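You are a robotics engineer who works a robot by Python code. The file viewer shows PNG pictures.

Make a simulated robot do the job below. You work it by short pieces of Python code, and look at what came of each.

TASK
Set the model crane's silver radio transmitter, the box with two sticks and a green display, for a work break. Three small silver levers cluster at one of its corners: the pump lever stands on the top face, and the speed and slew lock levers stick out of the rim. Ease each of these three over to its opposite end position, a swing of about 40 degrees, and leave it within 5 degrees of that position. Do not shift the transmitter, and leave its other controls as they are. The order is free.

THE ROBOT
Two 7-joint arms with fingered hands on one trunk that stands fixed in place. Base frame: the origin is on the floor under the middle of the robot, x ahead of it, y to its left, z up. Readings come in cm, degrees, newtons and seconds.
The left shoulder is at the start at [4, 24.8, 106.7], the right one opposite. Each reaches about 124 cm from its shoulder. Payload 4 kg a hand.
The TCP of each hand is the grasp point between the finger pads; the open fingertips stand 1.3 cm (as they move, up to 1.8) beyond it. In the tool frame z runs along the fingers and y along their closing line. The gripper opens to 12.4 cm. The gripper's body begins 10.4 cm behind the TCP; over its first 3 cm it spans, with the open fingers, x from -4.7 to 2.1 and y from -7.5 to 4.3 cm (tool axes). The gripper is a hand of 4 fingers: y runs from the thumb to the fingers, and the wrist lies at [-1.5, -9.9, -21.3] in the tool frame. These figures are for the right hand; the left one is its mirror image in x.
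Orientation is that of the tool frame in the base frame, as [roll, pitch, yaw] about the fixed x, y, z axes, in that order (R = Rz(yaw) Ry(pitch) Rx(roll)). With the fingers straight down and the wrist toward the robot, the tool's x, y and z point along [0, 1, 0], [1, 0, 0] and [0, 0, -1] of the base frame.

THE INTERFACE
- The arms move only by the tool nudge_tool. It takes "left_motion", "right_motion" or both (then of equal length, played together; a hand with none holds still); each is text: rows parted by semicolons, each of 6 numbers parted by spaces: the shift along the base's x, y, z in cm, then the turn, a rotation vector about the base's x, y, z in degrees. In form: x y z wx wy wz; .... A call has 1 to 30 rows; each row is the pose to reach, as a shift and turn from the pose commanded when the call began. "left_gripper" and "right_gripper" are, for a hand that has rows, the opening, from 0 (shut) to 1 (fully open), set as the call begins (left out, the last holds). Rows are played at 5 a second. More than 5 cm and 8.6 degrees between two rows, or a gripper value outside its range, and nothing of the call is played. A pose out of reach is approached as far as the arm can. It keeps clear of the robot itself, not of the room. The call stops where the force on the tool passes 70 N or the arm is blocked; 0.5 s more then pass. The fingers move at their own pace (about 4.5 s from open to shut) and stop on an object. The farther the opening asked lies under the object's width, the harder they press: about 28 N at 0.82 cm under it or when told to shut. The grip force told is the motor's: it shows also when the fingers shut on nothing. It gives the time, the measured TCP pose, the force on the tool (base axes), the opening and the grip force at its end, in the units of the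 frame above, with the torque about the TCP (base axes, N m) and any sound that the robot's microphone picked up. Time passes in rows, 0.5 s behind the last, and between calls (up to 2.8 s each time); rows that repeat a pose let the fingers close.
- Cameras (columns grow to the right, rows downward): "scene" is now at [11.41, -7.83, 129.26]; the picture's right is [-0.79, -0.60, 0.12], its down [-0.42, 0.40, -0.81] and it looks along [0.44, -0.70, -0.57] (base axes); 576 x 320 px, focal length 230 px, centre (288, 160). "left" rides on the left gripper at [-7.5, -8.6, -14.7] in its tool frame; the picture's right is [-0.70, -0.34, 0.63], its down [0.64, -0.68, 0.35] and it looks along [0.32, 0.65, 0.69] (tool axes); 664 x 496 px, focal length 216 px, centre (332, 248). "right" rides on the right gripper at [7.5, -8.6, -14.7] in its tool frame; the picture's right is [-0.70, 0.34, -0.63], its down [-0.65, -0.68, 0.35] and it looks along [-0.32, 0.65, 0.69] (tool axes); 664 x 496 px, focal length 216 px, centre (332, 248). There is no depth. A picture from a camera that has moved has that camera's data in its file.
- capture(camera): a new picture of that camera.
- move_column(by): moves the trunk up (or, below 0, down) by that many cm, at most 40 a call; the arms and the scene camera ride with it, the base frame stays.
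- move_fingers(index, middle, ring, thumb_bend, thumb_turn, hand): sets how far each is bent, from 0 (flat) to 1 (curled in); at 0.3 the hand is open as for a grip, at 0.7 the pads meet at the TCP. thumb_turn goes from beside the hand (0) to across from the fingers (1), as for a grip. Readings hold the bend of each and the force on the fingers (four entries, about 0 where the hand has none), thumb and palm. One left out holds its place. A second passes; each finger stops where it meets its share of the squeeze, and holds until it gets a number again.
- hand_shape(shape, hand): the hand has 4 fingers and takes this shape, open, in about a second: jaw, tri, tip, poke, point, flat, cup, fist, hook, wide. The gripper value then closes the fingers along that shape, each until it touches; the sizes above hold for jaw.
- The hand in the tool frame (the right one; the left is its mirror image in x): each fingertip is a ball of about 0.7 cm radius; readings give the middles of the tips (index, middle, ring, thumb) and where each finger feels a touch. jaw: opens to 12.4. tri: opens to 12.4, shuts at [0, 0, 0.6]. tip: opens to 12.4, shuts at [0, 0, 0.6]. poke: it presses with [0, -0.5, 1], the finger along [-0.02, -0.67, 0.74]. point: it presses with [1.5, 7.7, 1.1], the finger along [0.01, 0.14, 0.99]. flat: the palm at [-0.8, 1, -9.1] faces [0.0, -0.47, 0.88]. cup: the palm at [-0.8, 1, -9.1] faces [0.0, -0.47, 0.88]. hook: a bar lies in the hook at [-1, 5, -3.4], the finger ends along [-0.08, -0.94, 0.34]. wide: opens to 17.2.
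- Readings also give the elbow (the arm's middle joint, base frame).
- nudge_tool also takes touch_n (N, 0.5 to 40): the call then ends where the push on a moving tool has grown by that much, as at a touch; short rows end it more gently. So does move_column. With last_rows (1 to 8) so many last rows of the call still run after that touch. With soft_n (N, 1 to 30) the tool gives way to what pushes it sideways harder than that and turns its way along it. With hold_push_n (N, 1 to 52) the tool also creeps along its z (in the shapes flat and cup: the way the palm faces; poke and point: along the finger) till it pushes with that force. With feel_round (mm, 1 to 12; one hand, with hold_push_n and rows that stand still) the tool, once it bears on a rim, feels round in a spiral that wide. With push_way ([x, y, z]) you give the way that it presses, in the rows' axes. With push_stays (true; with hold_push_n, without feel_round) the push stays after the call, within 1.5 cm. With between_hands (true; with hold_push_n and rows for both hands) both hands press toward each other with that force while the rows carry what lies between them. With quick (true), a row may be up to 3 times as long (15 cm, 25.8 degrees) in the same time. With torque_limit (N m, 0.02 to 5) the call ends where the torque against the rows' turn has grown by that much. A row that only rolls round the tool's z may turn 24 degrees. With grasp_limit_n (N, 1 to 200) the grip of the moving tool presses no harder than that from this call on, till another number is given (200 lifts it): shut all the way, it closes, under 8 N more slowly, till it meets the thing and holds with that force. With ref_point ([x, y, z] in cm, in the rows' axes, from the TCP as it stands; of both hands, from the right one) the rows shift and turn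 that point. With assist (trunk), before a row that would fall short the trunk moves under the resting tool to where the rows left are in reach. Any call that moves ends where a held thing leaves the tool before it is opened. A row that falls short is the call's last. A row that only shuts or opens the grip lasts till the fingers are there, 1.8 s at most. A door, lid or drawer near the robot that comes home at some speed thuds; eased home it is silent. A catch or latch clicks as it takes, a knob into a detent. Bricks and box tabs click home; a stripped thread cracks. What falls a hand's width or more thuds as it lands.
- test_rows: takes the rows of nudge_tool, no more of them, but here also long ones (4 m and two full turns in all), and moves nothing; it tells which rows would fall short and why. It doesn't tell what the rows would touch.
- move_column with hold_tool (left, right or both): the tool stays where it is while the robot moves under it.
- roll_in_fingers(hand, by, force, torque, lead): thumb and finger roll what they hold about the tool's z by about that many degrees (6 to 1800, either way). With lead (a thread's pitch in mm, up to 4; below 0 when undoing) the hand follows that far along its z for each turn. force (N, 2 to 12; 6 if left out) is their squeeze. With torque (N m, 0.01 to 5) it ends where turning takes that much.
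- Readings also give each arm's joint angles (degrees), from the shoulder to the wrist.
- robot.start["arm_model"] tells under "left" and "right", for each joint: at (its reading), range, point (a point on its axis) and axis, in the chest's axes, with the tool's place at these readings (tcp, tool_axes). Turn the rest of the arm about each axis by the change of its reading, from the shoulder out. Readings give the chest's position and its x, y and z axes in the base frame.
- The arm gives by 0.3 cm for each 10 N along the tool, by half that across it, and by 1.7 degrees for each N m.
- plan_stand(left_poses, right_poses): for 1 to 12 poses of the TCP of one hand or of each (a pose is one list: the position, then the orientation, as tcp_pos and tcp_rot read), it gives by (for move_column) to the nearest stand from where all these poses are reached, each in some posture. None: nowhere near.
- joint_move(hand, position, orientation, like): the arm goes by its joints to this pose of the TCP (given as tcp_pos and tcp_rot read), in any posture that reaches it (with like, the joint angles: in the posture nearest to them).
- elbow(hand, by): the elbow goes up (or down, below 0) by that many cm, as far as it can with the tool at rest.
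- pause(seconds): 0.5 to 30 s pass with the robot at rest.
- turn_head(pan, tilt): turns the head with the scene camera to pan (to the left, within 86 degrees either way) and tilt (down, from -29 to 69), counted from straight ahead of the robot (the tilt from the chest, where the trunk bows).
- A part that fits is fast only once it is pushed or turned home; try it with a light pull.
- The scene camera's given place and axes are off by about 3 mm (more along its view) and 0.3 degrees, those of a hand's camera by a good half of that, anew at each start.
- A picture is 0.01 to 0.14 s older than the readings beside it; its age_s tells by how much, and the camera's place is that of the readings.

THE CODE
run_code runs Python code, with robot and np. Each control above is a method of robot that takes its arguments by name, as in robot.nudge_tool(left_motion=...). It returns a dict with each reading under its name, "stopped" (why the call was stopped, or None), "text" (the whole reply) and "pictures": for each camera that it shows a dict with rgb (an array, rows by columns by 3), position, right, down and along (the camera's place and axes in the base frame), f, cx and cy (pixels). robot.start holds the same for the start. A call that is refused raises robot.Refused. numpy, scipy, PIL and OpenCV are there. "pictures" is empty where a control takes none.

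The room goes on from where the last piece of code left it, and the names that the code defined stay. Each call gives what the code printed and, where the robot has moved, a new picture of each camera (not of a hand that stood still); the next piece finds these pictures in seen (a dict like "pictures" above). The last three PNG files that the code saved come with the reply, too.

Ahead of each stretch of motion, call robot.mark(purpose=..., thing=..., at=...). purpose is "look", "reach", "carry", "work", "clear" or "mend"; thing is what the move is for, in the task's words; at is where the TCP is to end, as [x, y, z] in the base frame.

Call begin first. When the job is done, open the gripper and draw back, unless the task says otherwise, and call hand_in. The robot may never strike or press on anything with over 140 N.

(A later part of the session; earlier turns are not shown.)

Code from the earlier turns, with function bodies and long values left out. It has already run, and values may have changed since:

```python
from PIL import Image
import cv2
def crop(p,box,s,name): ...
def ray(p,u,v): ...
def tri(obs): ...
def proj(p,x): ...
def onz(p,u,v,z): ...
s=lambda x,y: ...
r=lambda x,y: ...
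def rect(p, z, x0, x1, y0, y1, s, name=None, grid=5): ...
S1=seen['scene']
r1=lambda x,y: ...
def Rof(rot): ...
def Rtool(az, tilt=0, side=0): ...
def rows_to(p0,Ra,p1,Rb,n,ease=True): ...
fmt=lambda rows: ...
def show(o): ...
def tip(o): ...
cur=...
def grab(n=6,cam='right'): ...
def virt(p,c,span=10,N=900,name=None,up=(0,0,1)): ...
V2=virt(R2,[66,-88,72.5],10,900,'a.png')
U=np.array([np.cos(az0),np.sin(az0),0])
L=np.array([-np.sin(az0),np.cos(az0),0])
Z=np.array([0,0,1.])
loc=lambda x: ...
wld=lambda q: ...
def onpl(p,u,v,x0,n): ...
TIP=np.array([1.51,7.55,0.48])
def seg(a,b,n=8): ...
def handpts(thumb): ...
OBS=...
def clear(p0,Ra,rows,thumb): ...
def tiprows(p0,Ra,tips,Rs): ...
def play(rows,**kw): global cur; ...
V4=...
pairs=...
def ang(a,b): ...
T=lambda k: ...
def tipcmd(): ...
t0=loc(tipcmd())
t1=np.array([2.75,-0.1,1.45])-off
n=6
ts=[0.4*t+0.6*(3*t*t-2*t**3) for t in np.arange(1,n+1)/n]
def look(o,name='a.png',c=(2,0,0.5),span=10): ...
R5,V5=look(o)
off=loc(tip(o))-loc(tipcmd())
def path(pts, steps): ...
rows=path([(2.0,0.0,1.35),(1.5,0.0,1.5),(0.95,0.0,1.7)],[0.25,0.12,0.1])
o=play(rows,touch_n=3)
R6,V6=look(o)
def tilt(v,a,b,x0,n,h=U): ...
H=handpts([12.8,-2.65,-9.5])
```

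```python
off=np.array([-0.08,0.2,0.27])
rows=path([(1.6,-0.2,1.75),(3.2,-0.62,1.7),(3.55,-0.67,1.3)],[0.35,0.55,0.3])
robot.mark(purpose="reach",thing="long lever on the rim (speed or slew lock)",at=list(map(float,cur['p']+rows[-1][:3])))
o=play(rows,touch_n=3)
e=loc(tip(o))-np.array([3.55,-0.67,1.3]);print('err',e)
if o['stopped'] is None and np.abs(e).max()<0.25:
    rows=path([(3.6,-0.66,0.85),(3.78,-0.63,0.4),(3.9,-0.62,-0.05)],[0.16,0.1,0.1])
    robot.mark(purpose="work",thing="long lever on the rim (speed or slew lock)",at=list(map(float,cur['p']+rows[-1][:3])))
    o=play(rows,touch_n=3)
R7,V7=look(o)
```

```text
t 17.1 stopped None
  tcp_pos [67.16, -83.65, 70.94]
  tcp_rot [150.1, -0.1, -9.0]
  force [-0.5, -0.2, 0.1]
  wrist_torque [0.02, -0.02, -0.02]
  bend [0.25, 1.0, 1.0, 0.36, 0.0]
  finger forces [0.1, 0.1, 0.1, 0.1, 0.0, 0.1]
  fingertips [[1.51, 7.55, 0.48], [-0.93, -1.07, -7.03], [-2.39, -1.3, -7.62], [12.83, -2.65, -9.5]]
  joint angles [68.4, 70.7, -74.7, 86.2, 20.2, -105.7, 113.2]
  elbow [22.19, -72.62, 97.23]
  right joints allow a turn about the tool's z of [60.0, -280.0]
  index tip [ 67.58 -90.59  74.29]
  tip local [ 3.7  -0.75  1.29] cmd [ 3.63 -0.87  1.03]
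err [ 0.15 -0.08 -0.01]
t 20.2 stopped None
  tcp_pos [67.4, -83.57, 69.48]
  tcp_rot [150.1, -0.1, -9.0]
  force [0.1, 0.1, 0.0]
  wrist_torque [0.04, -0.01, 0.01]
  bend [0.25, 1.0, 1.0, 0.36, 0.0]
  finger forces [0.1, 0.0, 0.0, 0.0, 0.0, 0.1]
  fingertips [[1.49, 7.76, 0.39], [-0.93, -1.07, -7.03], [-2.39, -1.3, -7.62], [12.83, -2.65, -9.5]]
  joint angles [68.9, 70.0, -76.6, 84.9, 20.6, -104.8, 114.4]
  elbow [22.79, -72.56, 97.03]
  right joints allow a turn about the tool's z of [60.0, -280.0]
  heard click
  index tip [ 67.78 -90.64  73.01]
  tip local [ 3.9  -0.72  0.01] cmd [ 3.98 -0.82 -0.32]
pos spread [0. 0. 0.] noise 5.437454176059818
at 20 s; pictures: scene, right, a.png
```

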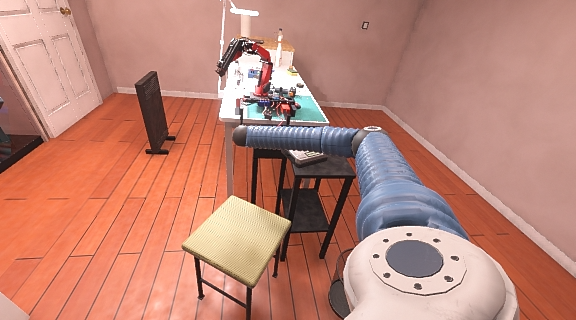

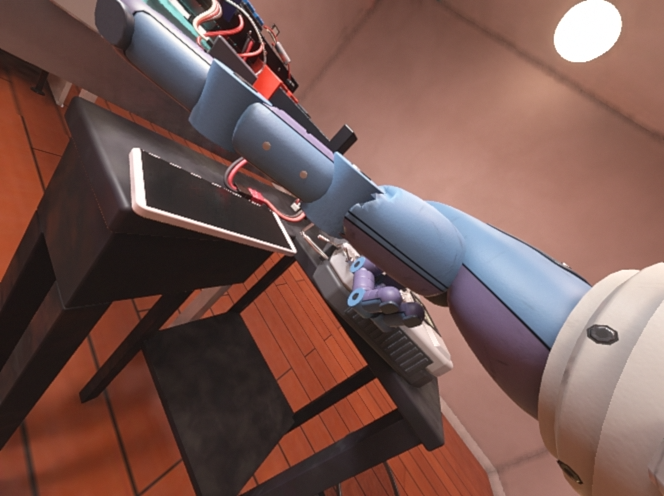

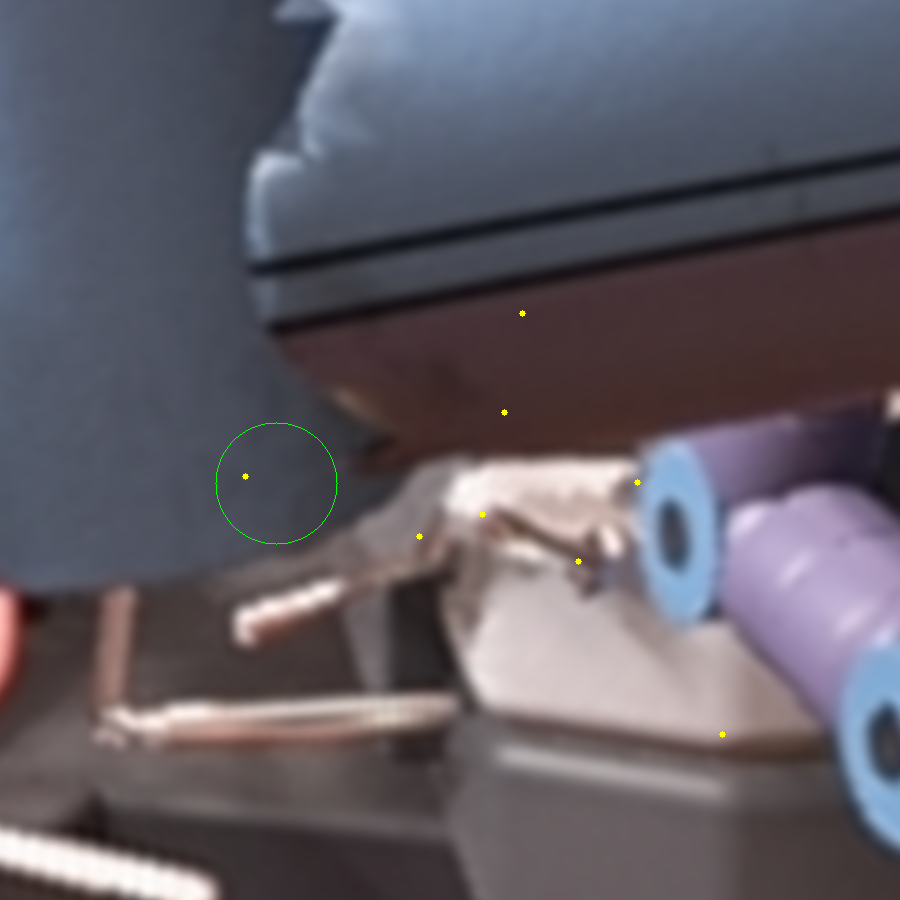

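```python
hl=np.cos(np.radians(7.7))*U+np.sin(np.radians(7.7))*L
print('long before',tilt(V5,(420,527),(250,470),wld([2.24,-0.84,0]),np.cross(hl,Z),hl))
print('long after',tilt(V7,(425,560),(250,622),wld([2.24,-0.84,0]),np.cross(hl,Z),hl))
TIP=np.array(o['right_fingertips'][0])
off=np.array([-0.03,0.2,0.27])
rows=path([(3.7,-0.4,0.7),(3.0,0.6,1.5),(1.8,1.9,1.7),(1.58,2.15,1.5)],[0.45,0.75,0.65,0.25])
robot.mark(purpose="reach",thing="short lever on the rim (speed or slew lock)",at=list(map(float,cur['p']+rows[-1][:3])))
o=play(rows,touch_n=3)
e=loc(tip(o))-np.array([1.58,2.15,1.5]);print('err',e)
R8,V8=look(o,'b.png')
if o['stopped'] is None and np.abs(e).max()<0.25:
    rows=path([(1.6,2.17,1.1),(1.8,2.3,0.65),(1.9,2.37,0.35)],[0.14,0.09,0.08])
    robot.mark(purpose="work",thing="short lever on the rim (speed or slew lock)",at=list(map(float,cur['p']+rows[-1][:3])))
    o=play(rows,touch_n=3.5)
    R9,V9=look(o)
```

```text
long before (array([ 2.28, -0.83, -0.65]), array([ 4.23, -0.57,  0.16]), 22.5)
long after (array([ 2.19, -0.85, -0.97]), array([ 4.24, -0.57, -1.57]), -16.0)
t 22.7 stopped None
  tcp_pos [66.13, -80.02, 70.95]
  tcp_rot [150.1, -0.1, -9.0]
  force [0.5, -1.2, 0.4]
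  wrist_torque [-0.01, 0.02, -0.01]
  bend [0.25, 1.0, 1.0, 0.36, 0.0]
  finger forces [0.1, 0.0, 0.1, 0.0, 0.0, 0.0]
  fingertips [[1.49, 7.76, 0.39], [-0.93, -1.07, -7.03], [-2.39, -1.3, -7.62], [12.83, -2.65, -9.5]]
  joint angles [68.5, 70.7, -75.5, 90.4, 20.9, -109.5, 115.5]
  elbow [22.43, -72.53, 97.39]
  right joints allow a turn about the tool's z of [50.0, -280.0]
  index tip [ 66.51 -87.09  74.48]
  tip local [1.39 2.09 1.48] cmd [1.61 1.95 1.23]
err [-0.19 -0.06 -0.02]
pos spread [0. 0. 0.] noise 2.5994577969308055
t 25.8 stopped None
  tcp_pos [66.62, -80.01, 69.75]
  tcp_rot [150.1, -0.1, -9.0]
  force [-0.8, -0.4, -0.2]
  wrist_torque [-0.01, 0.02, -0.01]
  bend [0.25, 1.0, 1.0, 0.36, 0.0]
  finger forces [0.1, 0.0, 0.1, 0.1, 0.0, 0.0]
  fingertips [[1.49, 7.76, 0.39], [-0.93, -1.07, -7.03], [-2.39, -1.3, -7.62], [12.83, -2.65, -9.5]]
  joint angles [67.9, 69.9, -75.4, 89.3, 20.6, -109.0, 115.9]
  elbow [22.71, -72.43, 96.88]
  right joints allow a turn about the tool's z of [50.0, -280.0]
  heard click
  index tip [ 67.   -87.08  73.28]
  tip local [1.84 2.28 0.28] cmd [1.93 2.17 0.08]
pos spread [0. 0. 0.] noise 4.798504388796672
at 26 s; pictures: scene, right, b.png, a.png
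```

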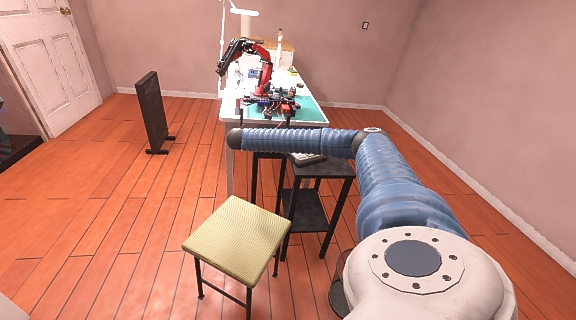

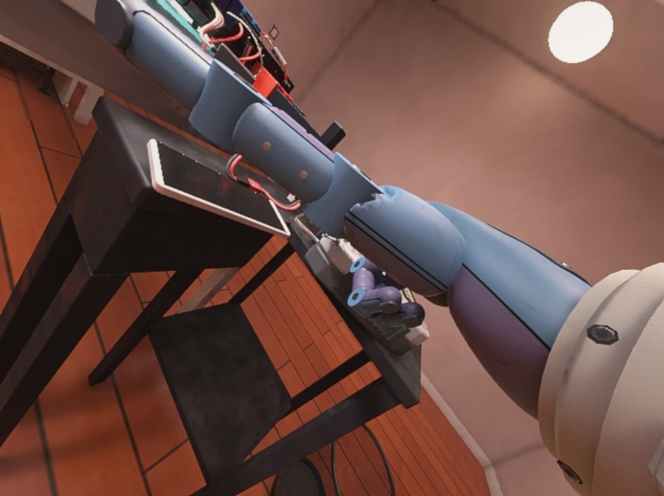

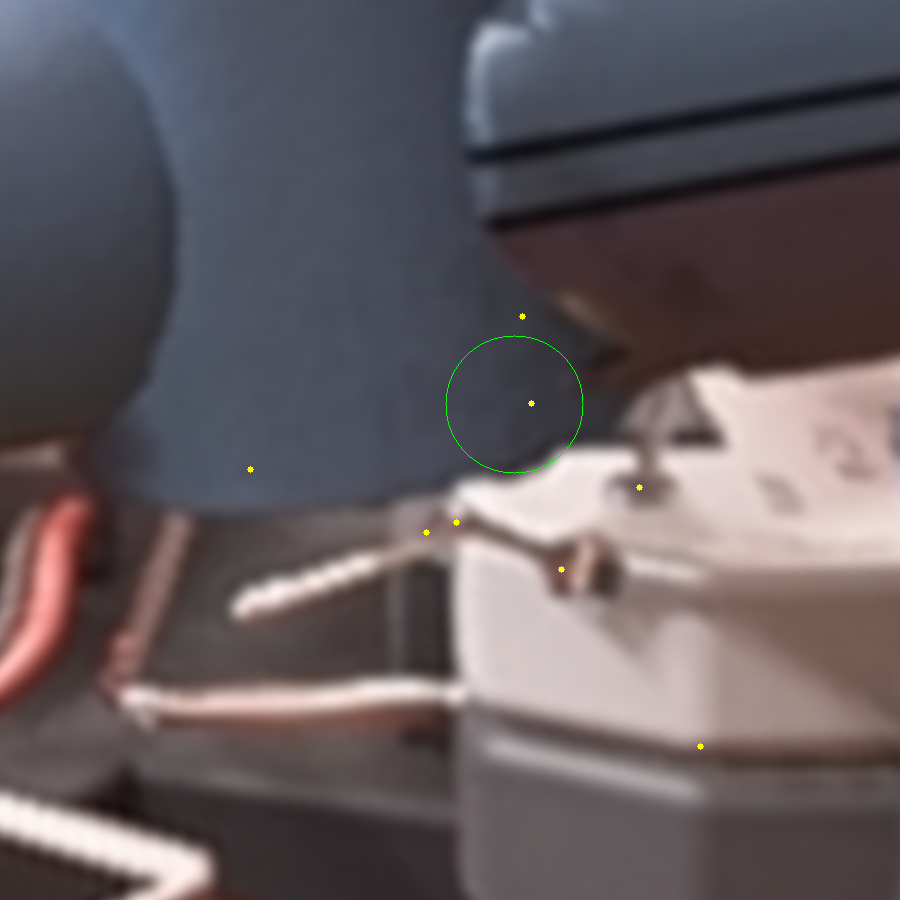

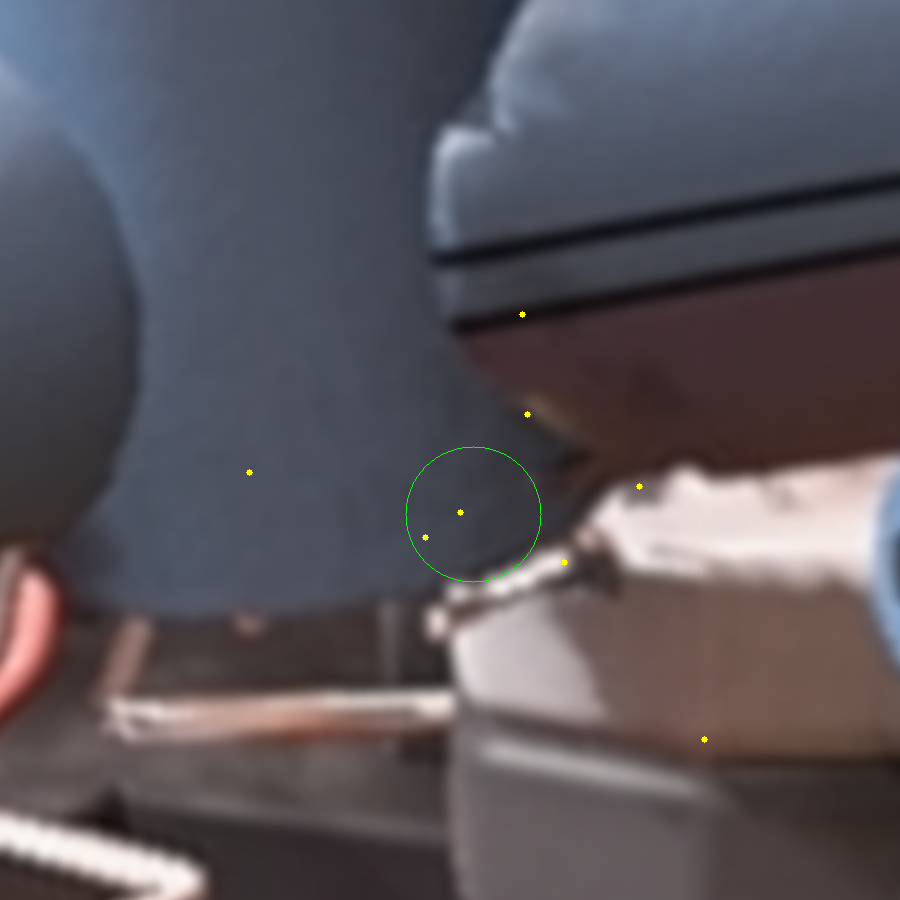

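```python
rows=path([(1.95,2.4,1.2),(2.0,2.5,5.5)],[0.45,1.1])
robot.mark(purpose="clear",thing="levers of the radio transmitter",at=list(map(float,cur['p']+rows[-1][:3])))
o=play(rows)
R10,V10=look(o)
```

```text
t 27.4 stopped None
  tcp_pos [66.72, -79.91, 75.01]
  tcp_rot [150.1, -0.1, -9.0]
  force [-0.6, -0.8, -0.4]
  wrist_torque [0.01, -0.02, -0.02]
  bend [0.25, 1.0, 1.0, 0.36, 0.0]
  finger forces [0.0, 0.0, 0.1, 0.1, 0.0, 0.0]
  fingertips [[1.49, 7.76, 0.39], [-0.93, -1.07, -7.03], [-2.39, -1.3, -7.62], [12.83, -2.65, -9.5]]
  joint angles [71.4, 71.4, -74.9, 91.5, 21.0, -111.4, 112.5]
  elbow [22.28, -73.08, 98.61]
  right joints allow a turn about the tool's z of [10.0, -280.0]
  index tip [ 67.1  -86.98  78.54]
  tip local [1.89 2.41 5.54] cmd [2.03 2.3  5.23]
pos spread [0. 0. 0.] noise 3.3628612448648716
at 27 s; pictures: scene, right, a.png
```

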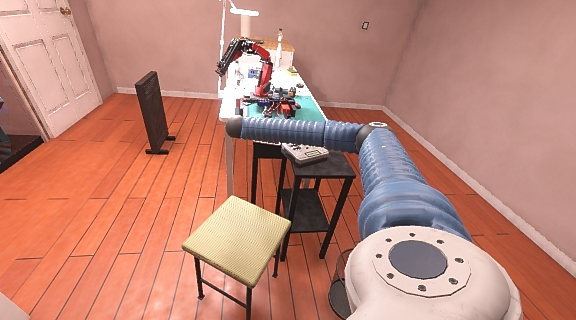

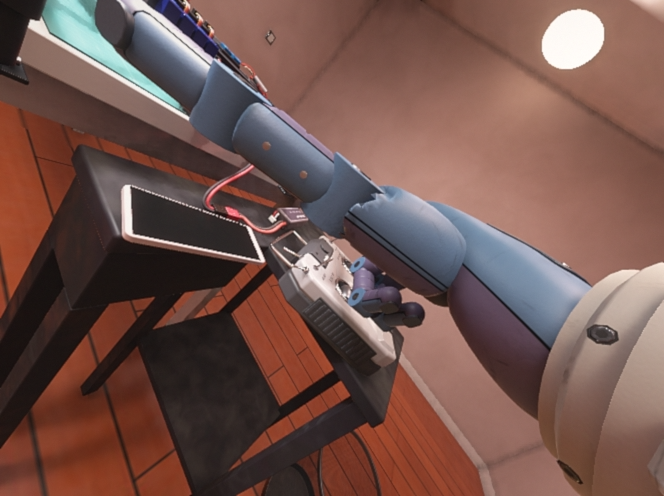

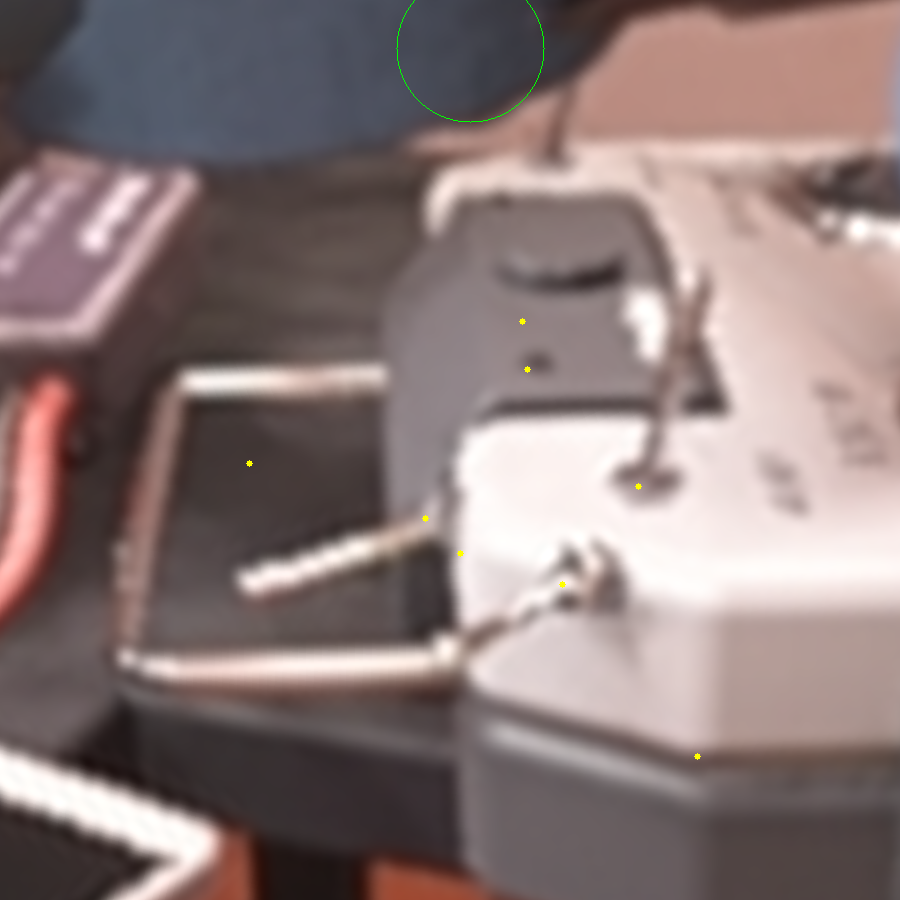

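```python
hs=np.cos(np.radians(34))*U+np.sin(np.radians(34))*L
sb=tilt(V8,(560,560),(462,518),wld([0.86,1.67,0]),np.cross(hs,Z),hs)
sa=tilt(V10,(568,588),(448,653),wld([0.86,1.67,0]),np.cross(hs,Z),hs)
la=tilt(V10,(428,528),(252,585),wld([2.24,-0.84,0]),np.cross(hl,Z),hl)
pa=tilt(V10,(648,474),(697,282),wld([0,0.1,0]),L)
print('short',sb,sa);print('long',la);print('pump',pa)
sw=[28.5-sa[2],22.5-la[2],pa[2]-56.5];print('swings',sw)
if min(sw)>35:
    p1=np.array([59,-75,90.]);R1_=Rtool(-70,20)
    rows=rows_to(cur['p'],cur['R'],p1,R1_,8)
    print(clear(cur['p'],cur['R'],rows,[12.8,-2.65,-9.5]))
    robot.mark(purpose="clear",thing="radio transmitter",at=list(map(float,p1)))
    o=play(rows)
    o=robot.hand_shape(shape="jaw",hand="right");show(o);print(o['right_gripper_width'])
    R11=grab();virt(R11,[60,-91,73],26,1000,'a.png')
    S11=grab(cam='scene')
    Image.fromarray(np.hstack([cv2.resize(q['rgb'][120:175,245:340].astype(np.uint8),None,fx=7,fy=7,interpolation=cv2.INTER_CUBIC) for q in (S1,S11)])).save('b.png')
```

```text
short (array([ 0.88,  1.68, -0.28]), array([1.92, 2.39, 0.38]), 27.5) (array([ 0.8 ,  1.63, -0.44]), array([ 2.11,  2.51, -0.75]), -10.9)
long (array([ 2.23, -0.84, -0.82]), array([ 4.28, -0.56, -1.38]), -15.3)
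pump (array([-0.2 ,  0.1 ,  0.22]), array([-0.67,  0.1 ,  2.46]), 101.7)
swings [39.4, 37.8, 45.2]
{'stickL': 9.3, 'stickR': 16.2, 'red': 16.5, 'pump': 4.9, 'outr': 13.3, 'phone': 12.3}
t 29.5 stopped None
  tcp_pos [58.98, -74.96, 90.41]
  tcp_rot [159.9, 0.2, 20.0]
  force [0.8, -0.2, 0.0]
  wrist_torque [-0.03, -0.01, 0.01]
  bend [0.25, 1.0, 1.0, 0.36, 0.0]
  finger forces [0.0, 0.0, 0.0, 0.0, 0.1, 0.0]
  fingertips [[1.49, 7.76, 0.39], [-0.93, -1.07, -7.03], [-2.39, -1.3, -7.62], [12.83, -2.65, -9.5]]
  joint angles [75.0, 91.2, -65.8, 116.8, 33.5, -95.1, 92.7]
  elbow [6.54, -76.9, 107.41]
  right joints allow a turn about the tool's z of [30.0, -200.0]
  index tip [ 62.93 -81.42  92.71]
  tip local [-4.07  5.99 19.71] cmd [-4.04  5.95 19.29]
t 30.4 stopped None
  tcp_pos [58.95, -74.98, 90.43]
  tcp_rot [159.9, 0.2, 19.9]
  force [-0.1, -0.9, -1.3]
  wrist_torque [0.0, 0.05, 0.03]
  bend [0.3, 0.37, 0.34, 0.35, 0.94]
  finger forces [0.1, 0.0, 0.0, 0.1, 0.0, 0.0]
  fingertips [[0.78, 6.93, 0.53], [-0.94, 5.75, 0.48], [-2.56, 6.37, 0.0], [0.7, -6.97, 0.11]]
  joint angles [75.0, 91.2, -65.8, 116.8, 33.5, -95.1, 92.7]
  elbow [6.54, -76.9, 107.41]
  index tip [ 61.97 -81.    92.31]
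11.11
pos spread [0.   0.01 0.  ] noise 4.74252733483976
pos spread [0. 0. 0.] noise 0.6964156777796529
at 31 s; pictures: scene, right, a.png, b.png
```

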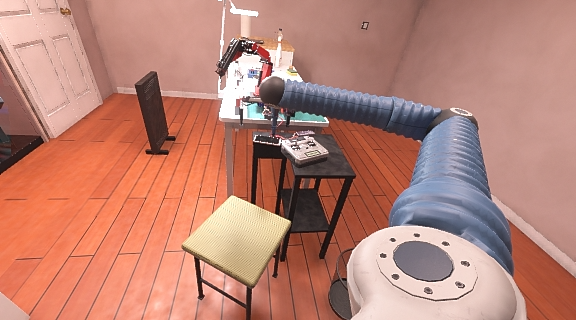

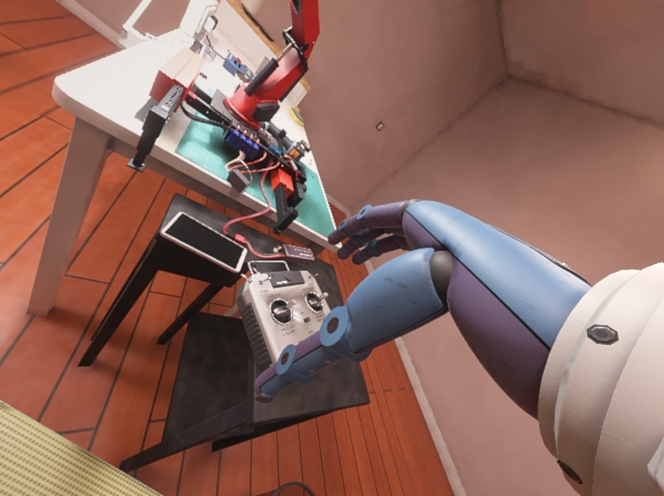

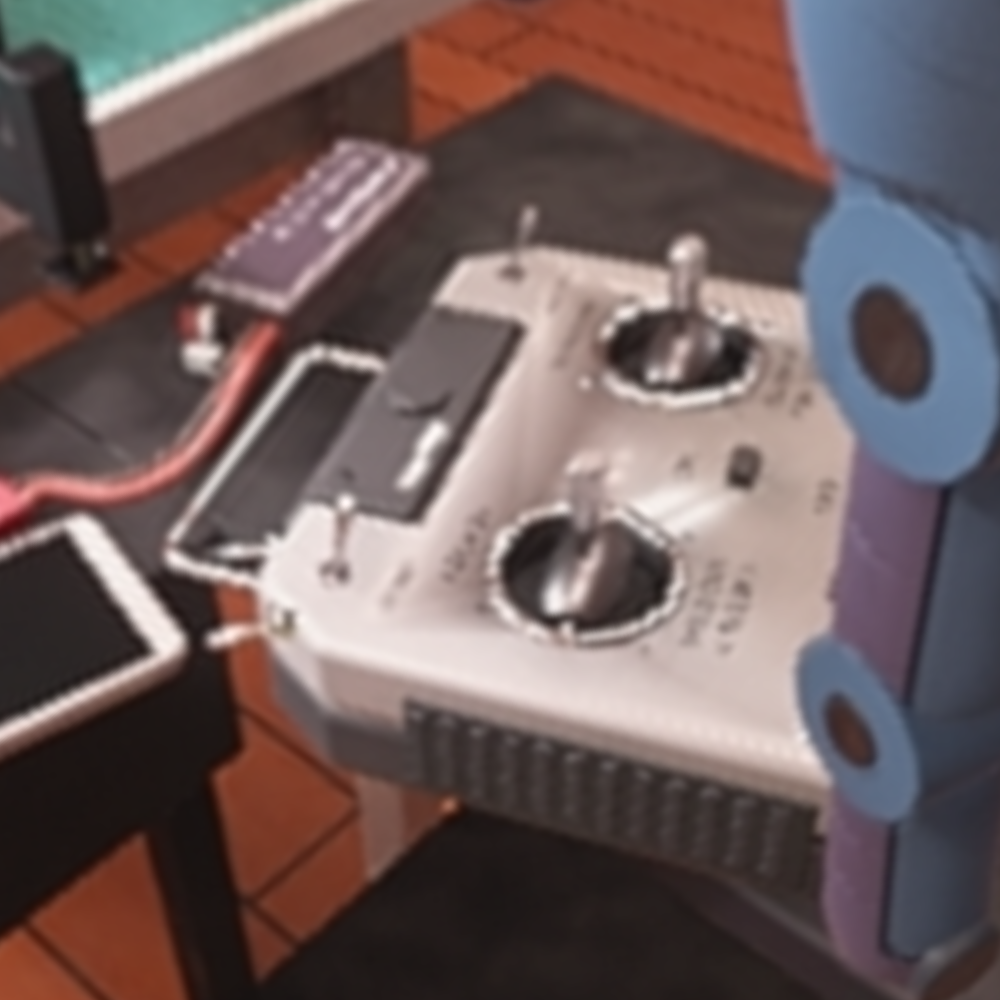

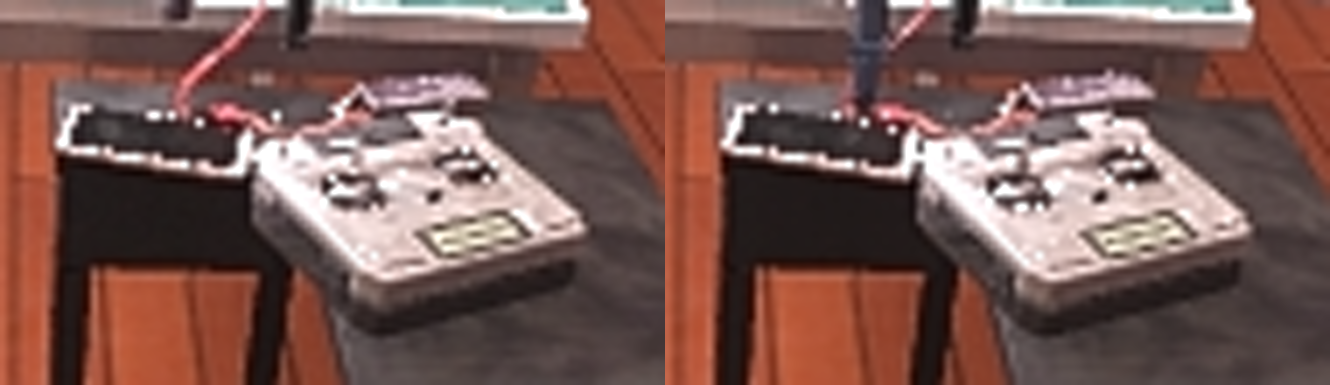

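Request:
hand_in()

```text
Handed in.
```

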